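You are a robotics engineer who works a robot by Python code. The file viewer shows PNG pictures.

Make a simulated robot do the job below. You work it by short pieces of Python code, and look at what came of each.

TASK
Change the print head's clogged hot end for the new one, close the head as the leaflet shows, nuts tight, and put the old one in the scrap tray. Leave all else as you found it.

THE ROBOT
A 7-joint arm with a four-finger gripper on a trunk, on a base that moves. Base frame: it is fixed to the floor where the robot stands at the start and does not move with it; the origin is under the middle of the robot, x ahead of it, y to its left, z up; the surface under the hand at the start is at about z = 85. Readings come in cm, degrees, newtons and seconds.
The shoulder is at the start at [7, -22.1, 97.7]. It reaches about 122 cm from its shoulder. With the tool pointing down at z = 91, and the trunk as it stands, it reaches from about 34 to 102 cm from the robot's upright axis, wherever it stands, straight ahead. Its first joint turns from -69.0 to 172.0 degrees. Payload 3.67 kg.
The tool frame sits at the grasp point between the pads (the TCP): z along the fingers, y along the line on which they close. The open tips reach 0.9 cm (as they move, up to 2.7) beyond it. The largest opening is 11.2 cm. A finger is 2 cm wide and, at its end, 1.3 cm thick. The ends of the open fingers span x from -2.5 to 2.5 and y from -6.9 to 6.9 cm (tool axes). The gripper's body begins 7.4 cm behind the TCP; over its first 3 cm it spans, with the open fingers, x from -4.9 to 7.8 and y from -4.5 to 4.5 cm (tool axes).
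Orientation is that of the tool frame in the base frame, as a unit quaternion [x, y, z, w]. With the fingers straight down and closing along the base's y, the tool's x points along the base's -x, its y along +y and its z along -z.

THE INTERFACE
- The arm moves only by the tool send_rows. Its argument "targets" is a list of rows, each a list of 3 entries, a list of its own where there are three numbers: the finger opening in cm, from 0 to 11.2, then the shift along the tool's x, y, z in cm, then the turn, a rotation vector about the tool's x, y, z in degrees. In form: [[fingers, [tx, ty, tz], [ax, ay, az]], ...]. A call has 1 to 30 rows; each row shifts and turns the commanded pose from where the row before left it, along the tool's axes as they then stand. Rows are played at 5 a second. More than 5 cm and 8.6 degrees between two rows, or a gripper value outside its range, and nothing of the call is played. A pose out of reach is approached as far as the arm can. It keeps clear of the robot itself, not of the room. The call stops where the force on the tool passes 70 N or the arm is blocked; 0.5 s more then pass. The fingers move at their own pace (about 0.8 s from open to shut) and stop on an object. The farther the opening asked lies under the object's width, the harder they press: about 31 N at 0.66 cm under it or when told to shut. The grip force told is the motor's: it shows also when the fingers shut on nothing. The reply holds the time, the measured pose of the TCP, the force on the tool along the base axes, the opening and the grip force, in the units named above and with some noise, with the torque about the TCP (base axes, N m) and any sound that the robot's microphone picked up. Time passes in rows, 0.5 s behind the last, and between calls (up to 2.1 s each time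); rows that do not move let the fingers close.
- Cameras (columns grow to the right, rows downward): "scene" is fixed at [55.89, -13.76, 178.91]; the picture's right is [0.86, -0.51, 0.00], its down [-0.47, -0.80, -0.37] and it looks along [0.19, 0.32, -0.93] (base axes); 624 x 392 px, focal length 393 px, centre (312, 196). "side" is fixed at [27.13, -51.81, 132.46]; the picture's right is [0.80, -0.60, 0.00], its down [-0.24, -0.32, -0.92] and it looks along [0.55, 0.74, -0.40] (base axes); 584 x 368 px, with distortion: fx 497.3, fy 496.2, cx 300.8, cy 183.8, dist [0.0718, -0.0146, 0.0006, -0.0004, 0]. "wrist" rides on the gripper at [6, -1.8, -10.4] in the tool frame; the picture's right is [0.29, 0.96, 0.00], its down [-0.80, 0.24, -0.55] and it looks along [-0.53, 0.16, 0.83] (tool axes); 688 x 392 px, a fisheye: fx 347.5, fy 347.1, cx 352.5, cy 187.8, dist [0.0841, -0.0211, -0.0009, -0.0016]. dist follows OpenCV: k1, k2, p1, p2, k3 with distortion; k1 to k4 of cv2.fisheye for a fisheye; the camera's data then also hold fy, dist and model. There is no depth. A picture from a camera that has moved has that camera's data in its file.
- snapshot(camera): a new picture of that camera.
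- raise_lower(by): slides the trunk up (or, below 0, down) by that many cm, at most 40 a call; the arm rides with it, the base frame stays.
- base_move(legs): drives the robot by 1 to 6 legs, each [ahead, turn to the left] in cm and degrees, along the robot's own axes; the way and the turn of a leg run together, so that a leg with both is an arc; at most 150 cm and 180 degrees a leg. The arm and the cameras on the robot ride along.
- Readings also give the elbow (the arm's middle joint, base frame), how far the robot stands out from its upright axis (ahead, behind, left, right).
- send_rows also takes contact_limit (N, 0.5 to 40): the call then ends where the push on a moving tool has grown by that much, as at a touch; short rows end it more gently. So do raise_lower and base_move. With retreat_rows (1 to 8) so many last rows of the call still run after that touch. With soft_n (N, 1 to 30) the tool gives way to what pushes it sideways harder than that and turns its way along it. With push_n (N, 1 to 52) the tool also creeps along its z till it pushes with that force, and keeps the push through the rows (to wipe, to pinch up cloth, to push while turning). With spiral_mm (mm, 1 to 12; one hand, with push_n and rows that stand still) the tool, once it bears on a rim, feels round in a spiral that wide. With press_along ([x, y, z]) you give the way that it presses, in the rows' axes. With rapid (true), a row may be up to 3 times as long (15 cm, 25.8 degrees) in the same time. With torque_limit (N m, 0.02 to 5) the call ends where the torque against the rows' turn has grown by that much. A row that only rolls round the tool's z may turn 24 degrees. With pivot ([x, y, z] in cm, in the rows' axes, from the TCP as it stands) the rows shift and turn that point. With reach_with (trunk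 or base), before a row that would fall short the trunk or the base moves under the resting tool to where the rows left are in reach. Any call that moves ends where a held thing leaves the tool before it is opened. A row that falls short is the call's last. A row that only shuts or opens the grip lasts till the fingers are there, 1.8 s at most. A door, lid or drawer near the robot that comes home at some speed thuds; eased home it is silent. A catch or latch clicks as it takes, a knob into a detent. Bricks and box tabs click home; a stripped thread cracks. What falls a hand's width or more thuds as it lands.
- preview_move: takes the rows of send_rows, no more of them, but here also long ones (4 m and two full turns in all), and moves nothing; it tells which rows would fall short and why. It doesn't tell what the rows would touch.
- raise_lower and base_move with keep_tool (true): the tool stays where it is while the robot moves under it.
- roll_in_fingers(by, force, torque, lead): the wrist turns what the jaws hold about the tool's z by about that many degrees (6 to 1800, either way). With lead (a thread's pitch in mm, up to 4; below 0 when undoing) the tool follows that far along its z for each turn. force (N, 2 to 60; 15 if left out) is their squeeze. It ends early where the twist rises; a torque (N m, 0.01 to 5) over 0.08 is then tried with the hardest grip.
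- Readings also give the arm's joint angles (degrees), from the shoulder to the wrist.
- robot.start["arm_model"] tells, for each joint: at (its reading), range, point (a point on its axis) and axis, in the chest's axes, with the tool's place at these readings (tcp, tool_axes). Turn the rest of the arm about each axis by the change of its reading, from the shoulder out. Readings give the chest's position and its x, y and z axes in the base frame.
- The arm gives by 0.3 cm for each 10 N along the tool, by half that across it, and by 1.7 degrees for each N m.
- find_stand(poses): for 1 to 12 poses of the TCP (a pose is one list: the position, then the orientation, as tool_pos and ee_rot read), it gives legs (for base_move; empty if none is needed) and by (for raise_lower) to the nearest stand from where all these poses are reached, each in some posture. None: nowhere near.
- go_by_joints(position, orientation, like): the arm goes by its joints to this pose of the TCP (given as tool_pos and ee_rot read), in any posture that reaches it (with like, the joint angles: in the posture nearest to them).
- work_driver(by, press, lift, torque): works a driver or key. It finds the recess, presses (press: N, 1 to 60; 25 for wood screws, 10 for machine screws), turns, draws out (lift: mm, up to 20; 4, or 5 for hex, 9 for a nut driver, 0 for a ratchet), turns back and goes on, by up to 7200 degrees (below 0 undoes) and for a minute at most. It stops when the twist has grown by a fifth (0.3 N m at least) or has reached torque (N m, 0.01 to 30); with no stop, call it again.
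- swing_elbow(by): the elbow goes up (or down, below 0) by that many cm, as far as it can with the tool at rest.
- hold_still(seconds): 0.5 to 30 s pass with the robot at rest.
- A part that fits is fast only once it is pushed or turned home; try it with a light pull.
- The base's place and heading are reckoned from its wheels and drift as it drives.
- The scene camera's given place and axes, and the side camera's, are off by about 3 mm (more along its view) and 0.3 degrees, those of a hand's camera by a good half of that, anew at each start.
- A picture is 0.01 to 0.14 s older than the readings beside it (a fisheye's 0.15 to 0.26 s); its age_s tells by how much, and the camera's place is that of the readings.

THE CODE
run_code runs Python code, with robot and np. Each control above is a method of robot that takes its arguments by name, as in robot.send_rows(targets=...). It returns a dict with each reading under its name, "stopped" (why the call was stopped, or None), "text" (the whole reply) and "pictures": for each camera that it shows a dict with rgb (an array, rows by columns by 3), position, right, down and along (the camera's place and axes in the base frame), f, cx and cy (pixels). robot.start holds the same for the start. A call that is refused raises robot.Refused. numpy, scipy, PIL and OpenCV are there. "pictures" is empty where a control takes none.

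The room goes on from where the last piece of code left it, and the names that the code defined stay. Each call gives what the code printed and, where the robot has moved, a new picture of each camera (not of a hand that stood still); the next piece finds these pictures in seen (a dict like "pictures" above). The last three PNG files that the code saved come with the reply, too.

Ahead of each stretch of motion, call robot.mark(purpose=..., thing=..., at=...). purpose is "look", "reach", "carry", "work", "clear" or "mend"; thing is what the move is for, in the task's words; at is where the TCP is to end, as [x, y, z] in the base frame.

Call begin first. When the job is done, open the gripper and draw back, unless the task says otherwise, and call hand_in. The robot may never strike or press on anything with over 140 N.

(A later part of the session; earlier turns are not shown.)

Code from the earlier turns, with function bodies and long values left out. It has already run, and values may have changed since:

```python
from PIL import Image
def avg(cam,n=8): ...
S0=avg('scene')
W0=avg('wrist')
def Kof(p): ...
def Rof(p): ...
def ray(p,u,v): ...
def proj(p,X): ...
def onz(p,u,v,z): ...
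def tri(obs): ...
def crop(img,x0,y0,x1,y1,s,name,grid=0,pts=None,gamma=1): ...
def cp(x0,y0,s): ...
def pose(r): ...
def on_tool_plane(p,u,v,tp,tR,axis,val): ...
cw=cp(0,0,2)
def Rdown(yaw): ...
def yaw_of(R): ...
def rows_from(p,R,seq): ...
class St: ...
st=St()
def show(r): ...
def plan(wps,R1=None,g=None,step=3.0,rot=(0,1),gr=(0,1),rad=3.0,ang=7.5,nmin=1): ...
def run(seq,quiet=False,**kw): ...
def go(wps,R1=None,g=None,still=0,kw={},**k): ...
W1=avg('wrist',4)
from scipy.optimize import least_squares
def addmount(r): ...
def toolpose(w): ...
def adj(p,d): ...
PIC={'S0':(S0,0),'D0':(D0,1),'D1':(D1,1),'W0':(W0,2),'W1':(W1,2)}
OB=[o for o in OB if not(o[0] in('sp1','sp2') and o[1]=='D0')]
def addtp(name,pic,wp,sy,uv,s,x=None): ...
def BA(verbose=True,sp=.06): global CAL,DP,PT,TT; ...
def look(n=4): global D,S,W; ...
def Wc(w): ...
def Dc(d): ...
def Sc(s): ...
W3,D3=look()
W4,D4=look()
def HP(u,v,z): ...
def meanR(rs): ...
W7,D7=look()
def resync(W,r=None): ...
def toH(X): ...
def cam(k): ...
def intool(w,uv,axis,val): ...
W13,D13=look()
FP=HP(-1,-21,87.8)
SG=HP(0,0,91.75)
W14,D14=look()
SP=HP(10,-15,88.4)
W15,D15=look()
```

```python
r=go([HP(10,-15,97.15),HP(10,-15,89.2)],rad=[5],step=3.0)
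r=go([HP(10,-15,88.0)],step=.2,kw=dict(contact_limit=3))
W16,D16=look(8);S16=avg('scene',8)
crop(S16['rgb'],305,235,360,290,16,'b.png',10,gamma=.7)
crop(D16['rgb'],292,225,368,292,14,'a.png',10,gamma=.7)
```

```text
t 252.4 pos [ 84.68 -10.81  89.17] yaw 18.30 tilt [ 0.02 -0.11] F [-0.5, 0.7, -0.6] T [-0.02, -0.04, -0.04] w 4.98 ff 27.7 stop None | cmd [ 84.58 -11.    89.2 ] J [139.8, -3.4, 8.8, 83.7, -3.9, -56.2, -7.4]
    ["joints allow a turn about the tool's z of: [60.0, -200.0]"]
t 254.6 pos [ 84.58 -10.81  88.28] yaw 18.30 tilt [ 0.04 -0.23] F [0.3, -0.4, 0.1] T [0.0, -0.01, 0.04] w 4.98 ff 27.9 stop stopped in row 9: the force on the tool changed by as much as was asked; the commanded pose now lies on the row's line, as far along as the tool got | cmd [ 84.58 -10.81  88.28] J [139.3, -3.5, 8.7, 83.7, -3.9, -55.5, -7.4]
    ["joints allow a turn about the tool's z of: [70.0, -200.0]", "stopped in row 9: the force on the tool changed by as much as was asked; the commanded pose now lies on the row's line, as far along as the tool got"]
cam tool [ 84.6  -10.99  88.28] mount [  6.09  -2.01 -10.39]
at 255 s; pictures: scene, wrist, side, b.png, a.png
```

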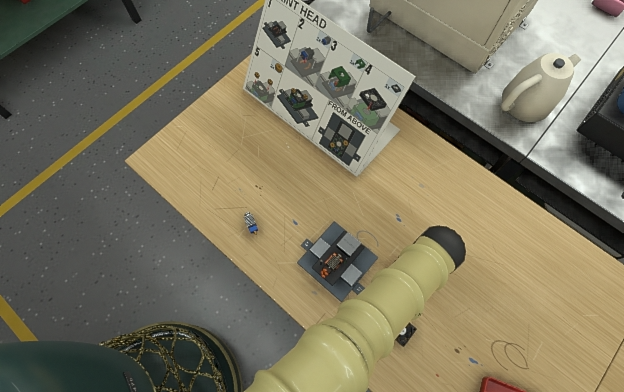

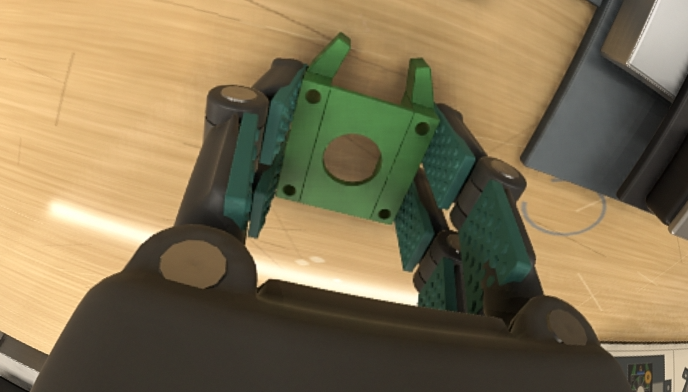

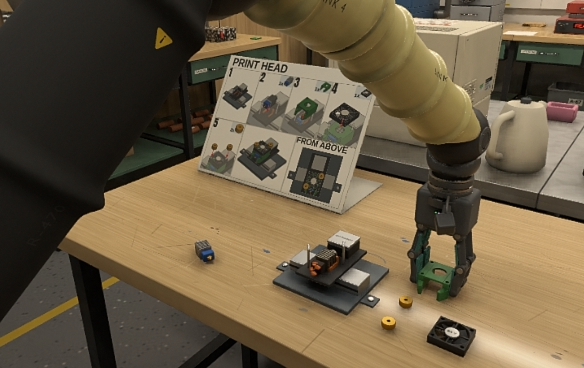

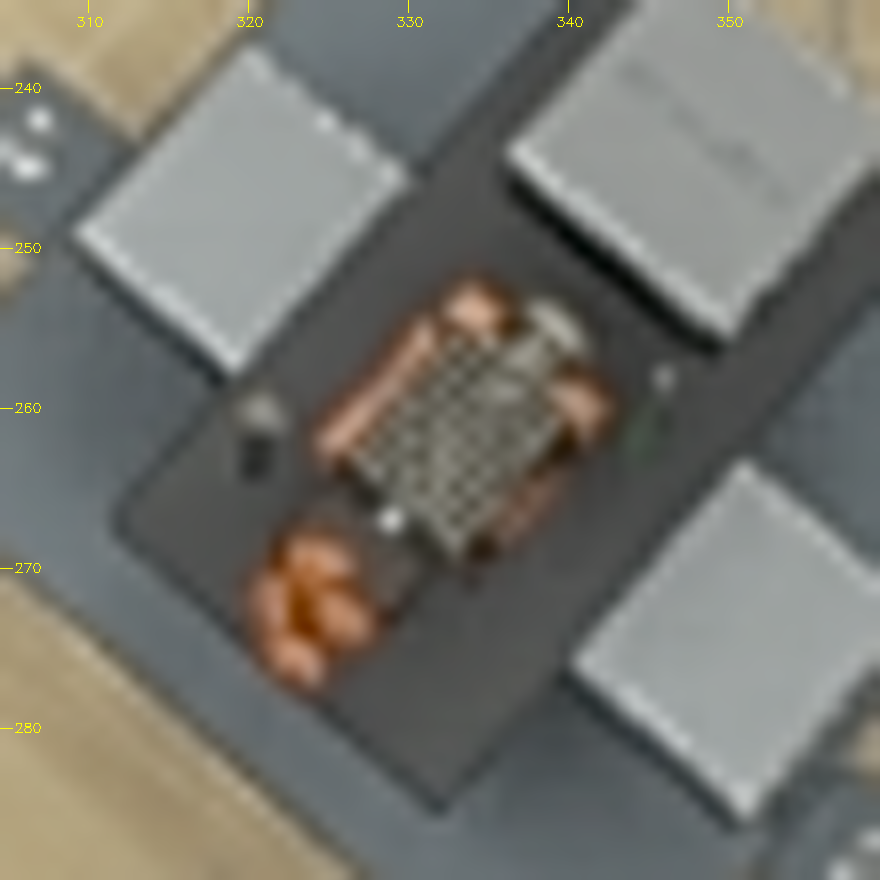

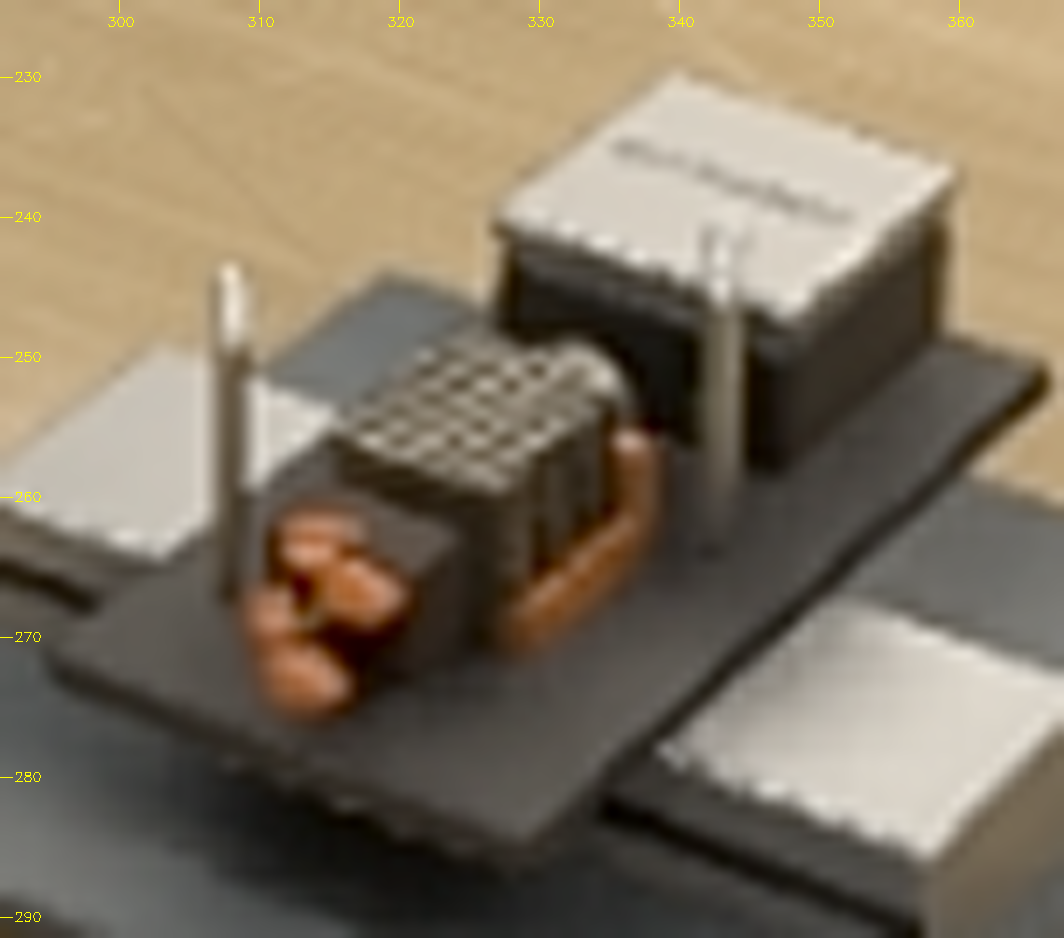

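```python
SP=HP(10,-15,88.33);st.p=SP.copy()
robot.mark(purpose='clear',thing='green shroud',at=list(SP+[0,0,3]))
r=run([(st.p,st.R,6.2)]*2,quiet=True)
OG=HP(-2,0,91.85)
robot.mark(purpose='reach',thing='old hot end',at=list(OG))
r=go([SP+[0,0,9.4],HP(-2,0,97.7),HP(-2,0,96.1)],g=3.3,gr=(.3,.8),rad=[5,1.5],step=3.0,still=1)
W17,D17=look(6)
crop(W17['rgb'],260,20,480,240,5,'a.png',10,gamma=.8)
crop(D17['rgb'],280,200,380,300,10,'c.png',10,gamma=.7)
```

```text
t 258.4 pos [68.45 -0.46 96.16] yaw 18.42 tilt [-0.11 -0.02] F [0.1, 0.1, -0.1] T [-0.03, 0.01, 0.01] w 3.28 ff 0.0 stop None | cmd [68.46 -0.55 96.1 ] J [157.7, -8.7, 17.1, 102.5, 1.5, -53.7, -0.1]
    ["joints allow a turn about the tool's z of: [20.0, -220.0]"]
cam tool [68.41 -0.47 96.1 ] mount [  6.09  -1.8  -10.33]
at 258 s; pictures: scene, wrist, side, a.png, c.png
```

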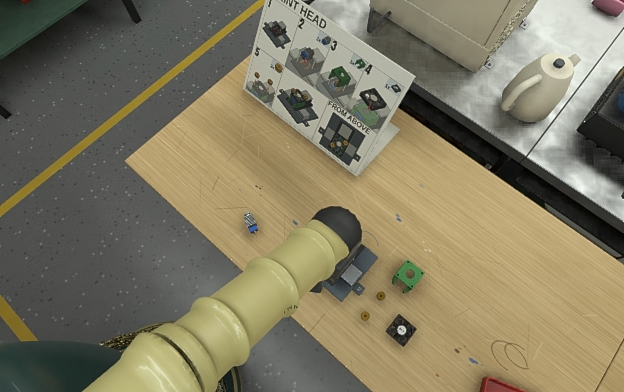

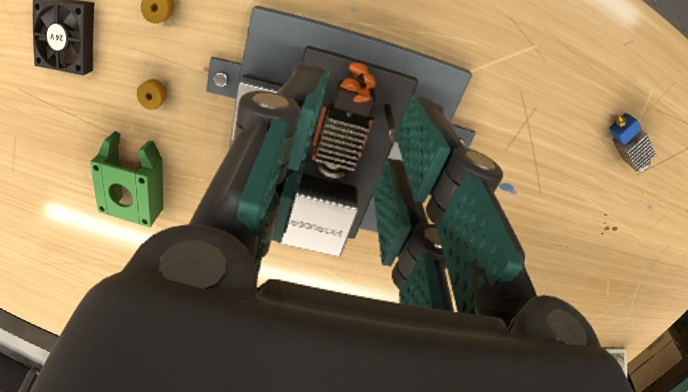

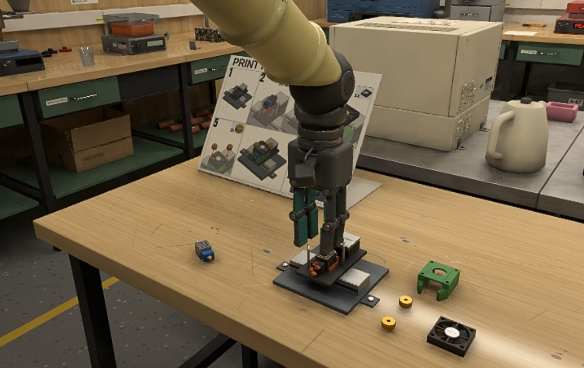

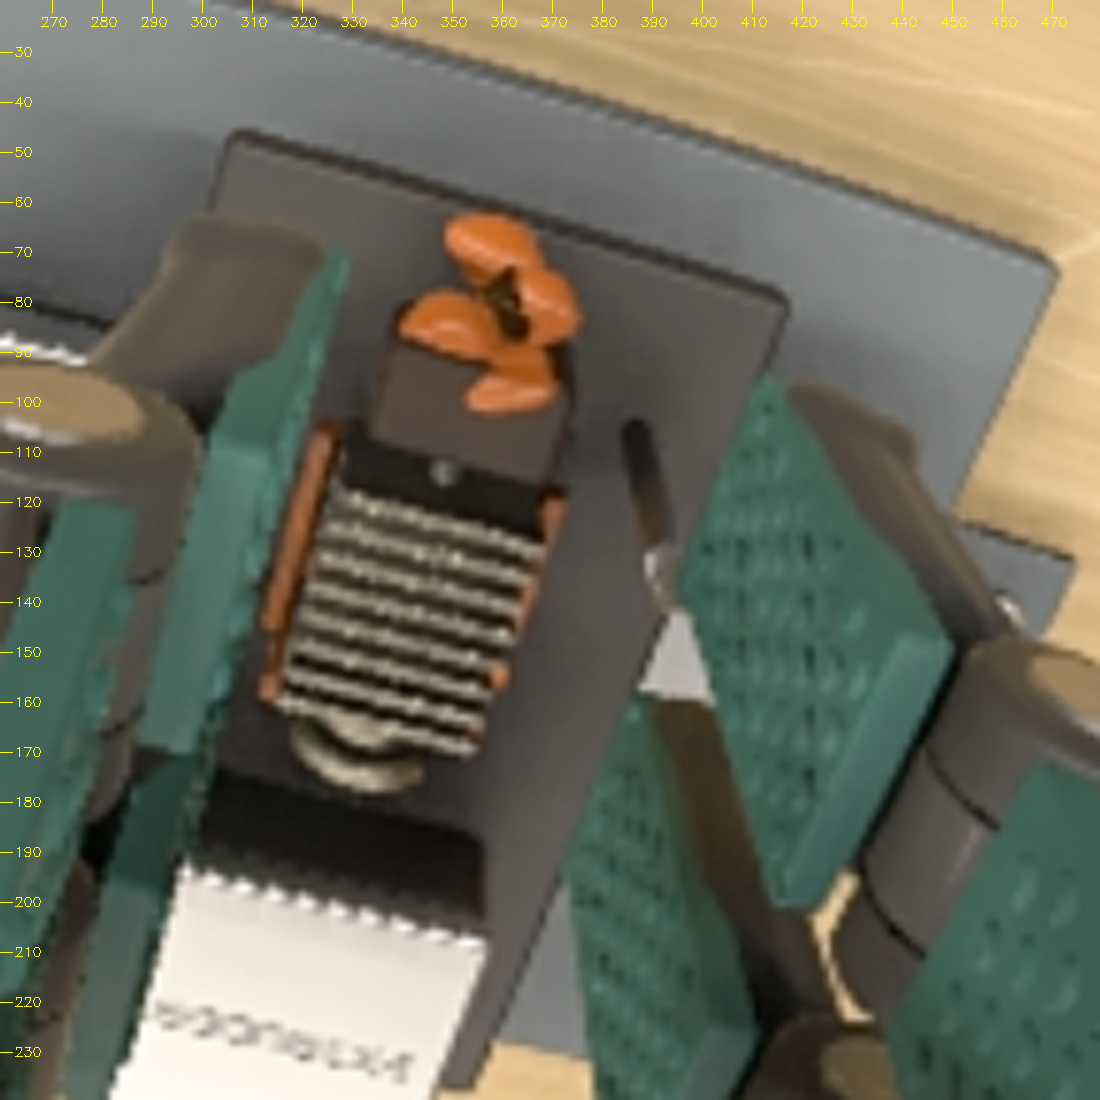

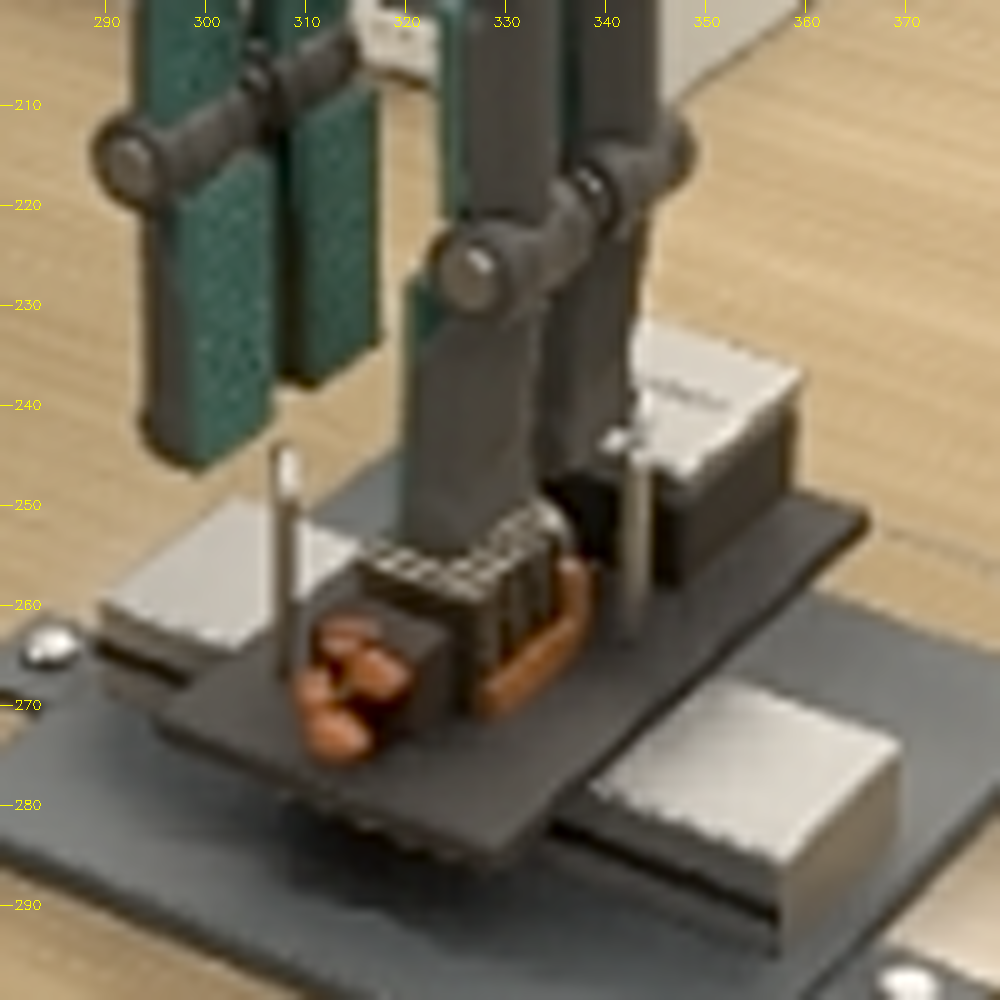

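```python
PIC['W17']=(W17,2);PIC['D16']=(D16,1)
c17=cp(260,20,5);c16=cp(292,225,14)
for k,X in {'bl':(1060,272),'car_n':(228,140),'hs_fr':(337,488),'hs_fl':(543,547),'hs_rr':(280,700),'studA':(664,597),'studAb':(636,428),'post':(268,692),'railf':(328,432),'mot_nl':(487,942),'mot_nr':(183,872)}.items(): OB.append((k,'W17',*c17(*X),.6))
OB.append(('s2','W17',221,79.3,.8))
for k,X in {'hs_fr':(505,488),'hs_fl':(335,432),'hs_rr':(612,392),'studA':(230,265),'studAb':(230,598),'post':(633,440),'railf':(512,620),'mot_nl':(494,222),'mot_nr':(790,322)}.items(): OB.append((k,'D16',*c16(*X),.4))
BA(False);C0=(PT['nutA']+PT['nutB'])/2;print(C0,DP['W17'])
for k in ['hs_fr','hs_fl','hs_rr','studA','studAb','post','railf','mot_nl','mot_nr','car_n']: print(k,toH(PT[k]).round(2))
tp,tR=toolpose(W17);tp=tp+DP['W17'];print('tool',toH(tp).round(2),'stud in tool',(tR.T@(PT['studA']-tp)).round(2),(tR.T@(PT['studAb']-tp)).round(2))
for X,z in [((475,752),90.4),((395,345),90.1),((572,385),90.1),((370,435),90.1),((552,485),90.1),((400,330),89.6),((582,310),89.3),((360,792),90.1),((293,740),89.3),((424,775),89.3)]: print(X,toH(onz(cam('W17'),*c17(*X),z)).round(2))
```

```text
[70.34096895  0.08441853 93.38402883] [ 0.0644085  -0.021666    0.03132354]
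hs_fr [-1.3  -1.1  90.54]
hs_fl [-1.26  1.08 90.47]
hs_rr [ 1.21 -1.05 90.51]
studA [-2.07  1.86 92.75]
studAb [-2.08  1.97 88.38]
post [ 1.58 -1.16 89.74]
railf [-1.23 -1.28 88.87]
mot_nl [ 3.6   2.01 90.55]
mot_nr [ 3.98 -1.61 90.18]
car_n [-3.82 -3.12 88.15]
tool [-1.95  0.05 96.13] stud in tool [0.13 1.83 3.37] [0.14 1.95 7.75]
(475, 752) [ 1.29  1.14 90.4 ]
(395, 345) [-2.76 -0.92 90.1 ]
(572, 385) [-2.87  0.87 90.1 ]
(370, 435) [-1.78 -0.9  90.1 ]
(552, 485) [-1.79  1.01 90.1 ]
(400, 330) [-2.77 -0.89 89.6 ]
(582, 310) [-3.43  0.84 89.3 ]
(360, 792) [ 2.34  0.11 90.1 ]
(293, 740) [ 2.37 -0.73 89.3 ]
(424, 775) [ 2.39  0.86 89.3 ]
at 258 s; pictures: none, as the robot has not moved
```

```python
OG=HP(-2.06,-0.02,91.87)
r=go([HP(-2.06,-0.02,95.4),OG],step=.6,rad=.3,kw=dict(contact_limit=4))
if not r['stopped']:
    r=run([(st.p,st.R,1.2)]*2)
W18,D18=look(6)
crop(W18['rgb'],260,40,480,260,5,'a.png',10,gamma=.8)
crop(D18['rgb'],280,200,380,300,10,'c.png',10,gamma=.7)
```

```text
t 260.8 pos [68.38 -0.47 91.83] yaw 18.42 tilt [-0.11 -0.02] F [0.2, 0.4, -0.6] T [-0.01, -0.05, 0.02] w 3.28 ff 0.0 stop None | cmd [68.39 -0.58 91.87] J [155.2, -9.4, 17.0, 104.5, 1.4, -49.3, 0.0]
    ["joints allow a turn about the tool's z of: [20.0, -220.0]"]
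t 261.6 pos [68.18 -0.48 91.89] yaw 18.42 tilt [0. 0.] F [-0.8, -3.4, 1.5] T [-0.04, -0.01, -0.02] w 2.2 ff 28.2 stop None | cmd [68.39 -0.58 91.87] J [155.3, -9.4, 16.9, 104.5, 1.4, -49.3, 0.0]
    ['mean force: [-0.18, -1.45, 0.26]', "joints allow a turn about the tool's z of: [20.0, -220.0]"]
cam tool [68.23 -0.55 91.95] mount [  5.97  -1.87 -10.49]
at 262 s; pictures: scene, wrist, side, a.png, c.png
```

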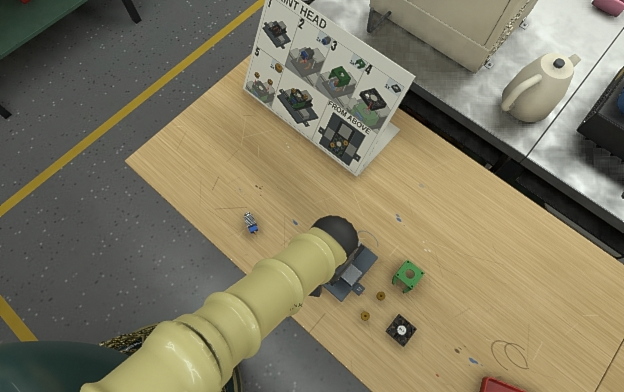

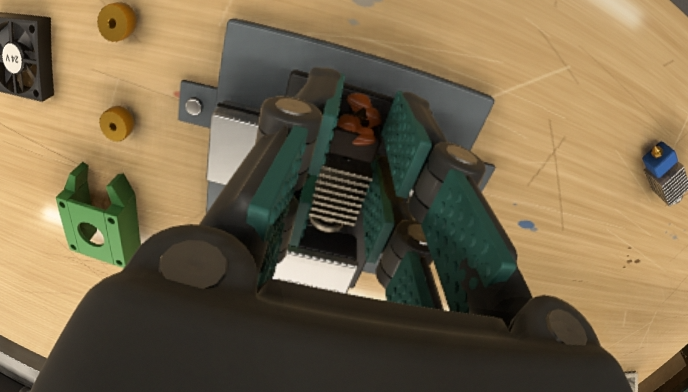

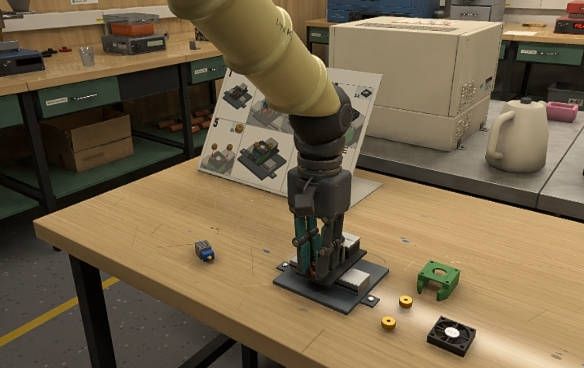

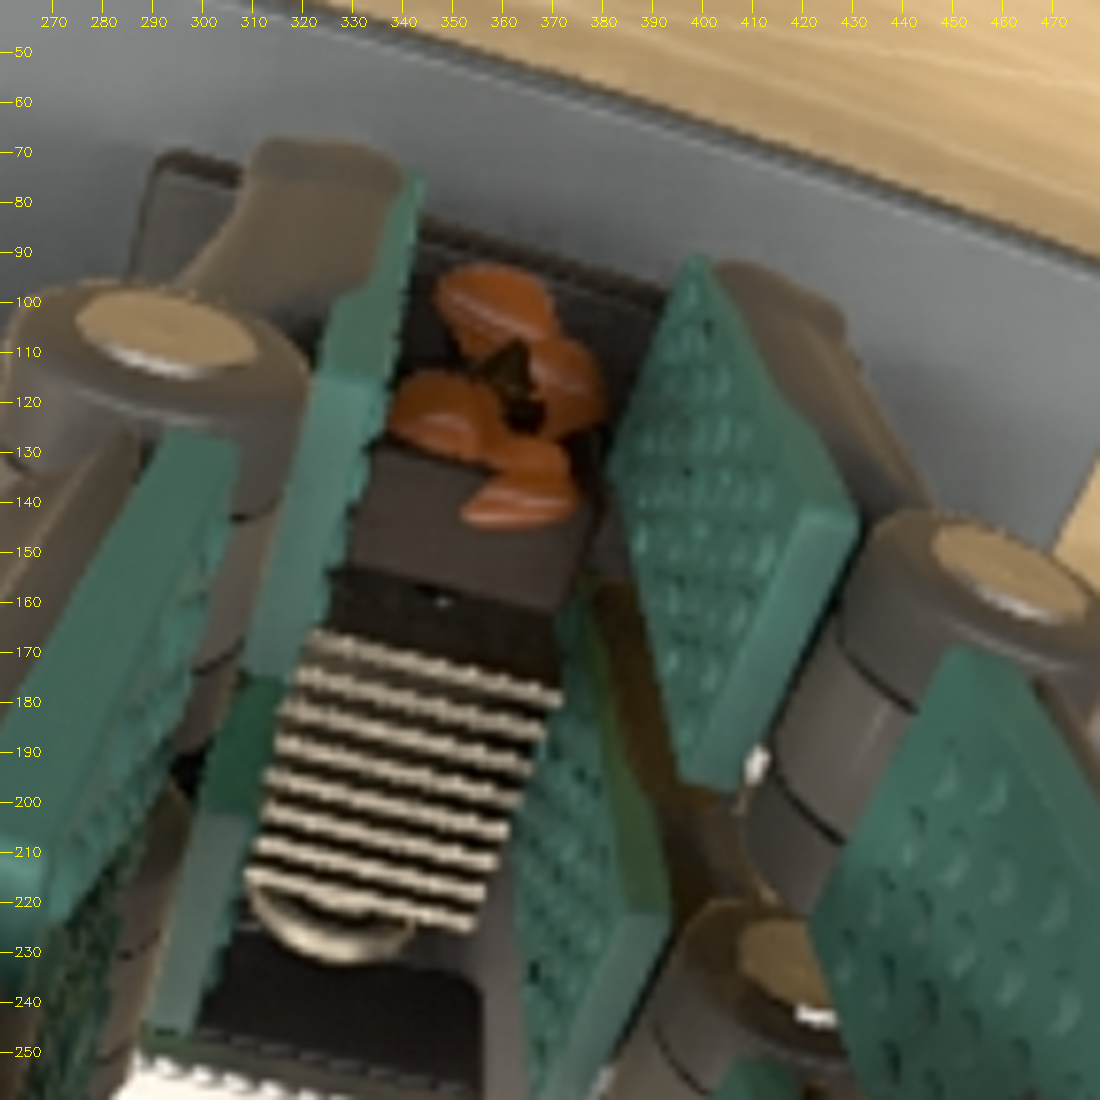

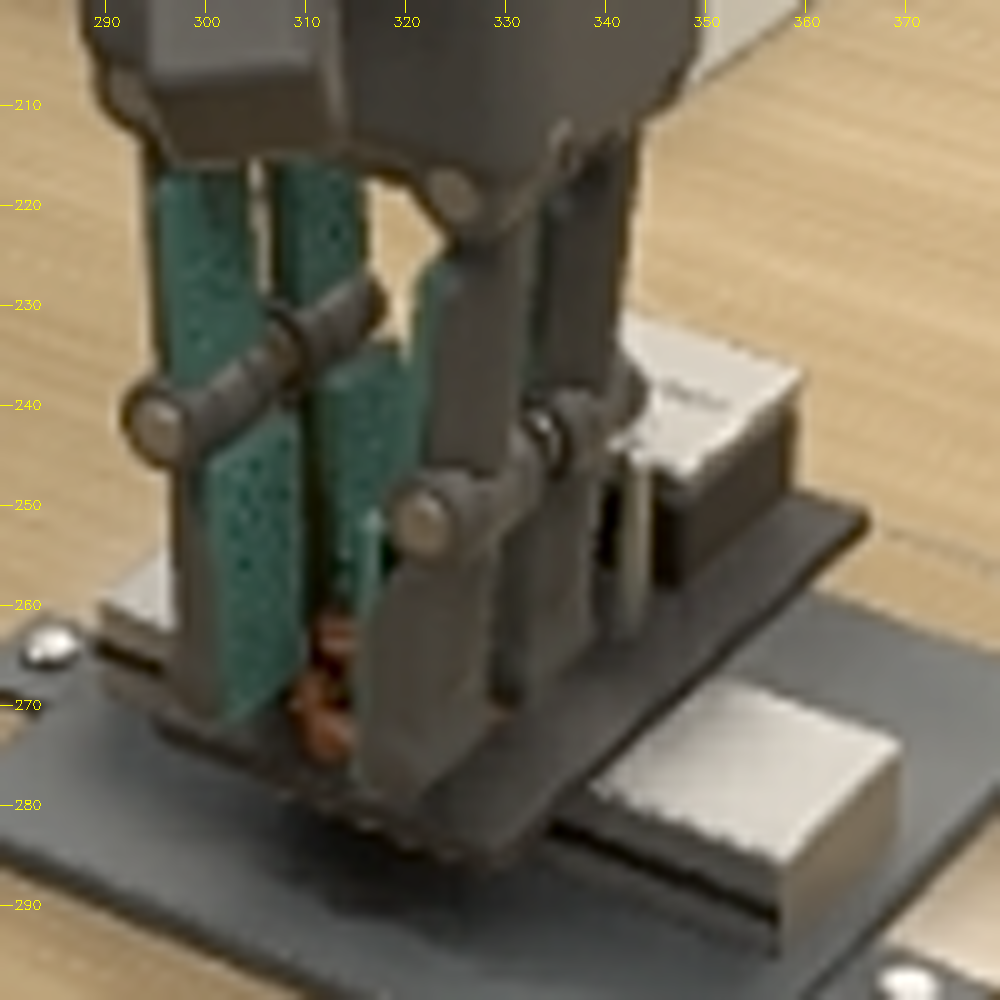

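```python
robot.mark(purpose='carry',thing='old hot end',at=[80,-41,89.5])
r=go([OG+[0,0,5.6]],step=.6,kw=dict(contact_limit=8))
W19,D19=look(6)
crop(W19['rgb'],260,20,480,240,5,'a.png',10,gamma=.8)
crop(W7['rgb'],570,240,688,392,7,'b.png',10)
crop(D19['rgb'],280,200,380,300,10,'c.png',10,gamma=.7)
```

```text
t 264.7 pos [68.41 -0.47 97.36] yaw 18.42 tilt [-0.11 -0.02] F [-0.3, -0.3, -0.7] T [0.02, 0.0, -0.01] w 2.2 ff 28.0 stop None | cmd [68.39 -0.58 97.47] J [158.4, -8.3, 17.3, 101.8, 1.3, -55.2, 0.0]
    ["joints allow a turn about the tool's z of: [30.0, -220.0]"]
cam tool [68.47 -0.52 97.47] mount [  5.99  -1.89 -10.51]
at 265 s; pictures: scene, wrist, side, a.png, b.png, c.png
```

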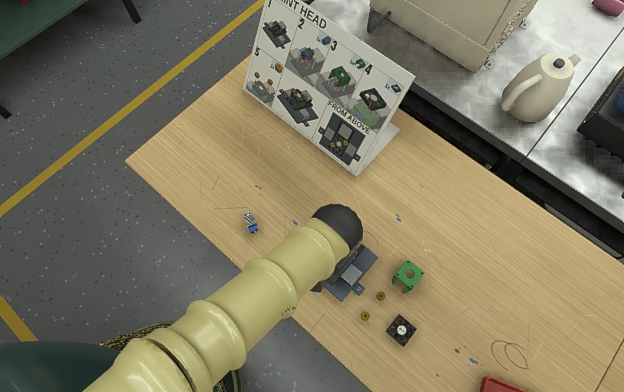

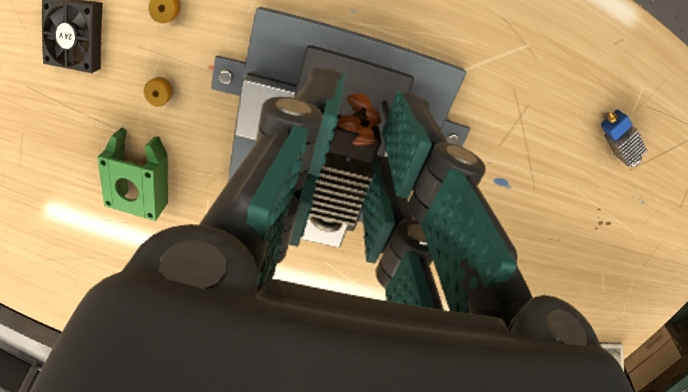

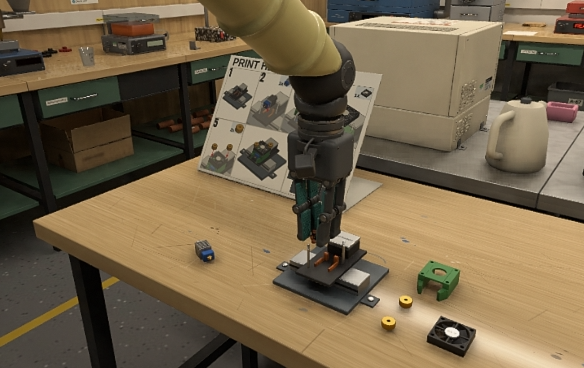

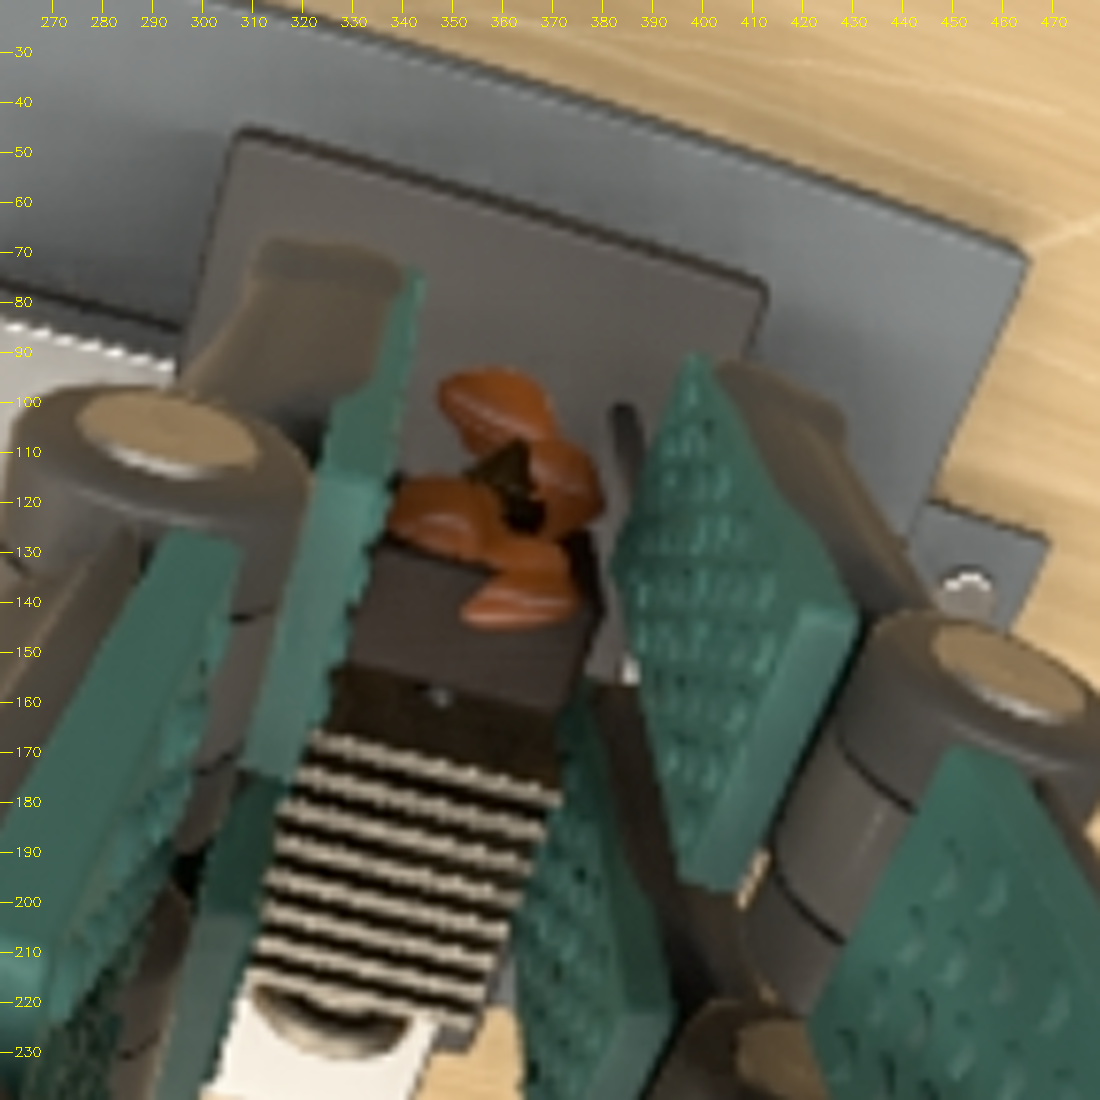

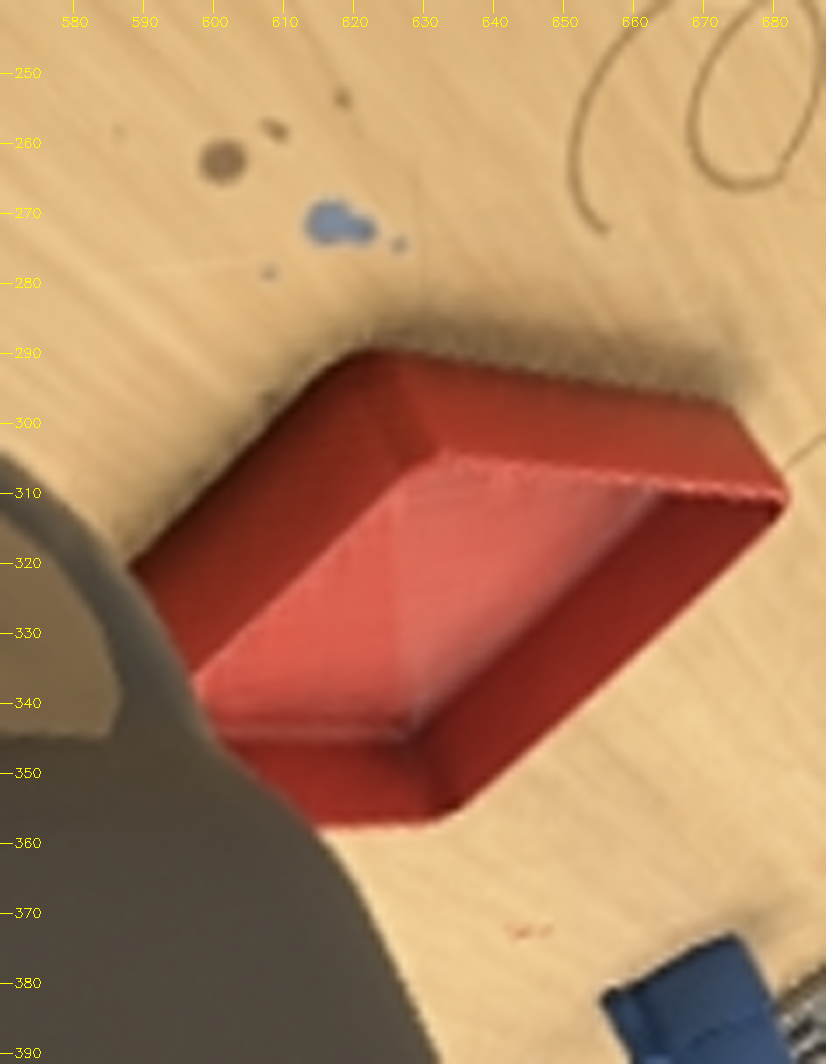

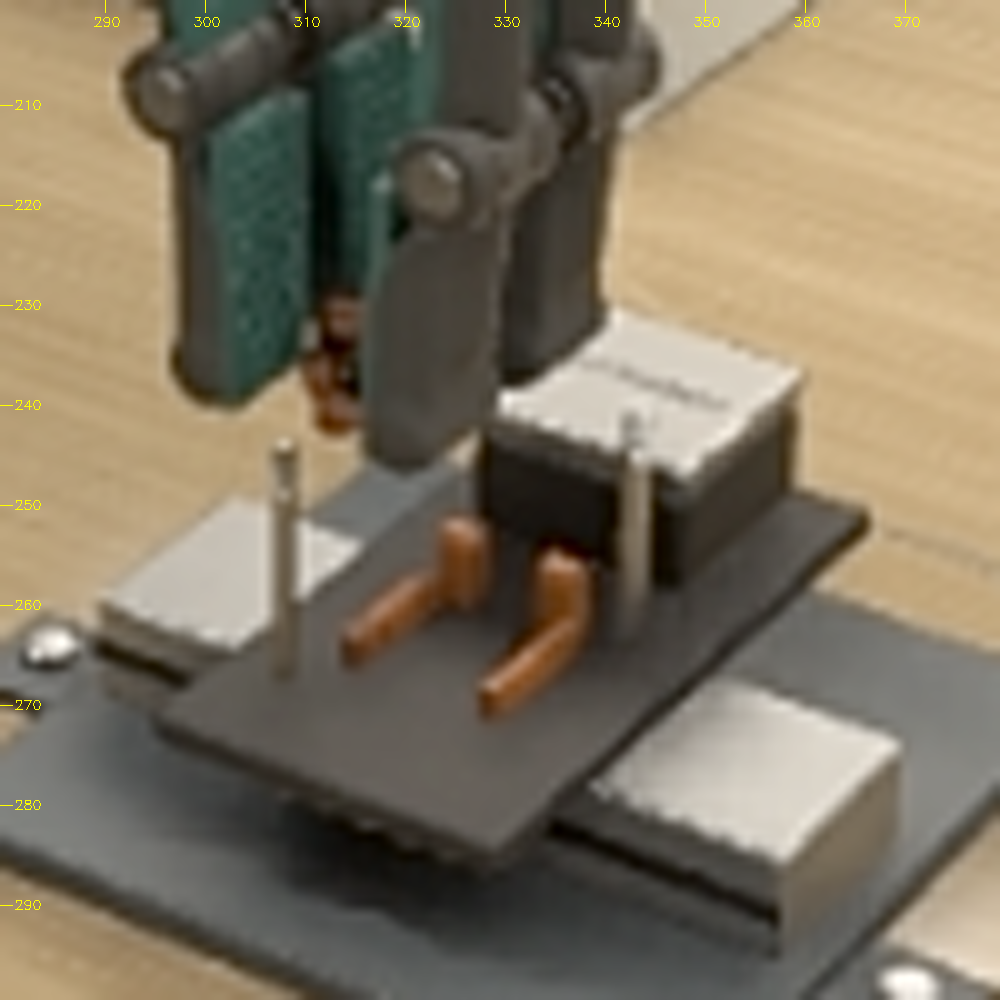

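```python
c7=cp(570,240,7);c4=cp(570,230,6);cS=cp(400,300,5)
print('rim corner',tri([(Wc(W7),*c7(437,452)),(Sc(S0),*cS(443,387))]))
for z in (87.6,88.0):
  print(z,[onz(Wc(W7),*c7(*X),z).round(1) for X in [(437,452),(792,495),(447,824)]],[onz(Wc(W4),*c4(*X),z).round(1) for X in [(565,398),(222,725),(525,725)]])
print([onz(Wc(W7),*c7(*X),85).round(1) for X in [(365,348),(730,402),(412,738),(603,995),(735,935)]],onz(Wc(W4),*c4(178,632),85).round(1))
```

```text
rim corner (array([ 86.28183277, -36.87266004,  87.6846376 ]), [array([-1.08,  0.34]), array([ 0.49, -0.38])])
87.6 [array([ 86.5, -37.1,  87.6]), array([ 95. , -48.4,  87.6]), array([ 86.9, -55.6,  87.6])] [array([ 86.6, -37.4,  87.6]), array([ 78.1, -44.2,  87.6]), array([ 87. , -55.7,  87.6])]
88.0 [array([ 86.3, -36.2,  88. ]), array([ 94.6, -47.2,  88. ]), array([ 86.6, -54.3,  88. ])] [array([ 86.3, -36.4,  88. ]), array([ 77.9, -43.1,  88. ]), array([ 86.7, -54.3,  88. ])]
[array([ 86.5, -37.6,  85. ]), array([ 95.2, -48.7,  85. ]), array([ 87.3, -56.7,  85. ]), array([ 95.3, -91.4,  85. ]), array([100.9, -94. ,  85. ])] [ 78.2 -44.2  85. ]
at 265 s; pictures: none, as the robot has not moved
```

```python
TR=np.array([85.7,-46.4,88.9])
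seq=plan([[TR[0],TR[1],97.5],[TR[0],TR[1],92.5]],Rdown(38),rad=[4.5],step=3.6,rot=(.1,.9))
print(len(seq),robot.preview_move(targets=rows_from(st.p,st.R,seq))['text'])
robot.mark(purpose='carry',thing='old hot end',at=list(TR))
r=run(seq)
W20,D20=look(4)
crop(W20['rgb'],0,0,688,392,2,'a.png',50,gamma=.9)
```

```text
20 every row is in reach
t 269.5 pos [ 85.7  -46.21  92.48] yaw 38.07 tilt [-0.03 -0.25] F [0.6, -0.4, 0.2] T [0.0, 0.01, 0.01] w 2.2 ff 28.3 stop None | cmd [ 85.7 -46.4  92.5] J [139.8, 21.5, 1.4, 74.8, -19.5, -64.5, -42.5]
    ["joints allow a turn about the tool's z of: [260.0, -150.0]"]
cam tool [ 85.57 -46.25  92.61] mount [  6.16  -1.75 -10.52]
at 270 s; pictures: scene, wrist, side, a.png
```

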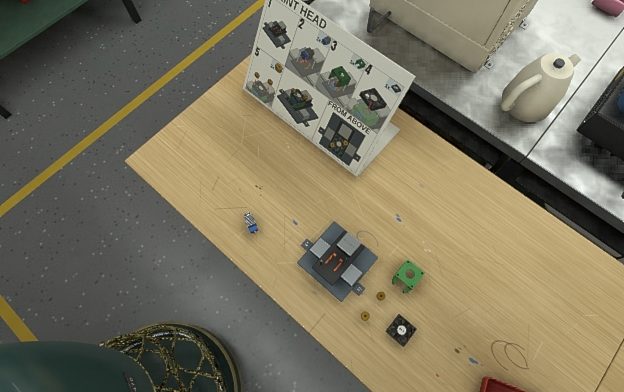

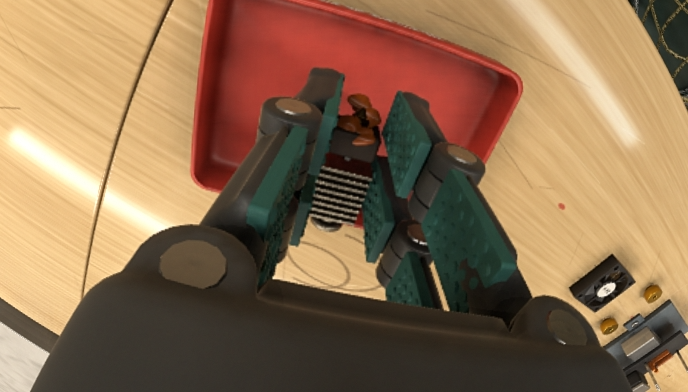

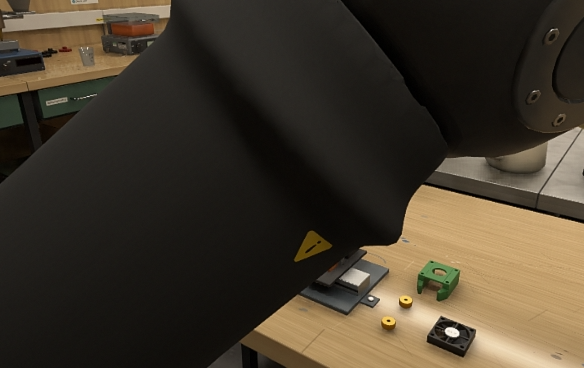

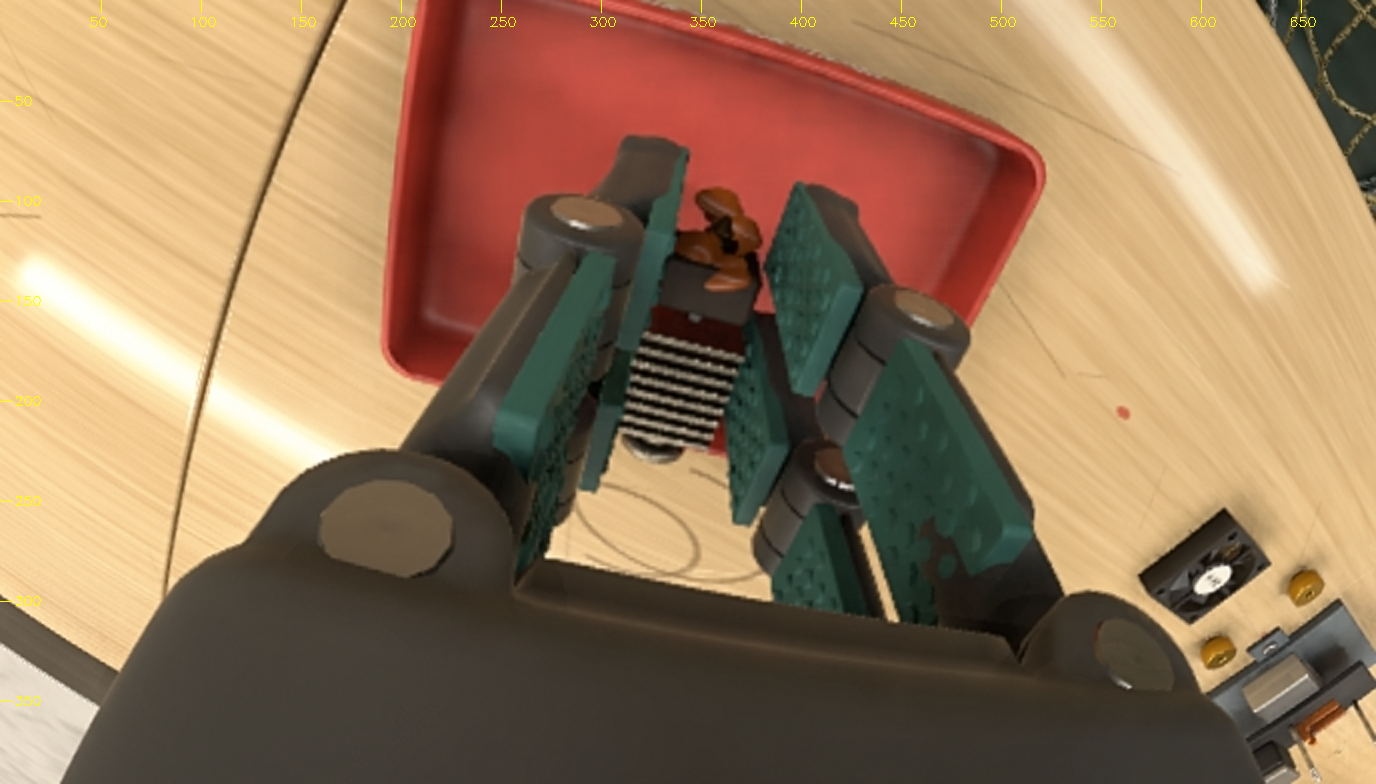

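```python
for X in [(1050,160),(382,378),(715,455),(600,0),(420,0)]: print(intool(W20,cw(*X),2,92.5-87.7).round(2))
a=crop(W17['rgb'],595,100,675,180,8,None,10);b=crop(W3['rgb'],18,32,98,112,8,None,10)
c=crop(W1['rgb'],545,70,625,150,8,None,10);d=crop(W0['rgb'],340,90,420,170,8,None,10)
Image.fromarray(np.vstack([np.hstack([a,b]),np.hstack([c,d])])).save('a.png')
```

```text
[4.48 7.16 4.8 ]
[-6.49 -7.51  4.8 ]
[-6.31  2.21  4.8 ]
[ 4.54 -3.66  4.8 ]
[ 3.68 -7.49  4.8 ]
at 270 s; pictures: a.png
```

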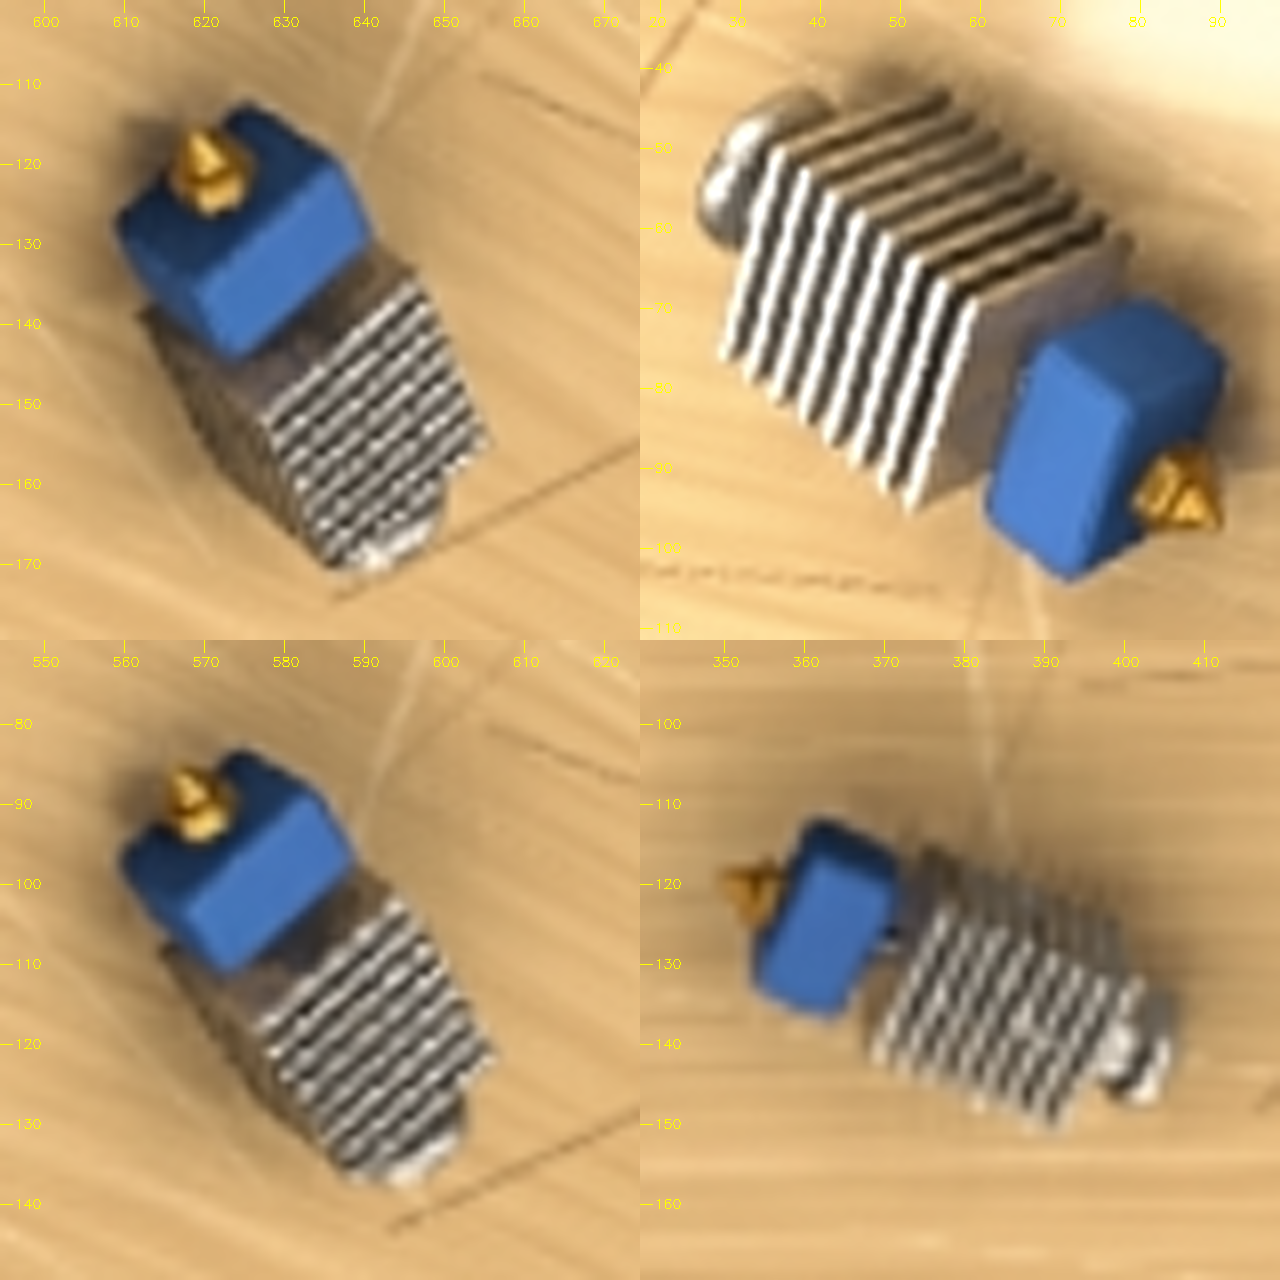

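```python
r=go([[TR[0],TR[1],89.6]],step=1.0,kw=dict(contact_limit=4))
if not r['stopped']: r=go([[TR[0],TR[1],88.2]],step=.2,kw=dict(contact_limit=3))
W21,D21=look(2)
obs={'W17':(cp(595,100,8),[(420,285),(265,420),(488,440),(330,568)]),'W3':(cp(18,32,8),[(272,512),(335,297),(82,358),(135,147)]),'W1':(cp(545,70,8),[(400,260),(260,385),(495,415),(350,535)]),'W0':(cp(340,90,8),[(302,272),(235,420),(500,342),(422,488)])}
def hs_pts(x):
    a=np.radians(x[3]);u=np.array([np.cos(a),np.sin(a),0]);v=np.array([-np.sin(a),np.cos(a),0])
    return np.array([x[:3]+su*1.28*u+sv*1.1*v for su,sv in[(-1,1),(-1,-1),(1,1),(1,-1)]])
def rs(x): return np.concatenate([(proj(cam(k),hs_pts(x))-np.array([c(*X) for X in Xs])).ravel() for k,(c,Xs) in obs.items()]+[[(x[2]-87.17)*20]])
s=least_squares(rs,[58.3,19.6,87.2,85]);NH=s.x;print(NH,np.abs(s.fun).max())
```

```text
t 271.1 pos [ 85.72 -46.13  89.62] yaw 38.07 tilt [-0.03 -0.25] F [0.3, -0.4, 0.1] T [-0.01, 0.01, 0.03] w 2.2 ff 28.2 stop None | cmd [ 85.7 -46.4  89.6] J [138.3, 21.7, 1.3, 75.8, -19.6, -62.0, -42.3]
    ["joints allow a turn about the tool's z of: [260.0, -150.0]"]
t 273.1 pos [ 85.51 -46.18  88.77] yaw 38.07 tilt [-0.03 -0.25] F [0.0, -0.2, -1.7] T [0.0, 0.03, -0.03] w 2.2 ff 28.1 stop stopped in row 8: the force on the tool changed by as much as was asked; the commanded pose now lies on the row's line, as far along as the tool got | cmd [ 85.51 -46.18  88.77] J [138.0, 21.8, 1.2, 76.3, -19.7, -61.3, -42.3]
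    ["joints allow a turn about the tool's z of: [260.0, -150.0]", "stopped in row 8: the force on the tool changed by as much as was asked; the commanded pose now lies on the row's line, as far along as the tool got"]
cam tool [ 85.56 -46.23  88.83] mount [  6.04  -1.88 -10.44]
[58.54786943 19.74526048 87.11294415 84.28912043] 1.4517249282404237
at 273 s; pictures: scene, wrist, side
```

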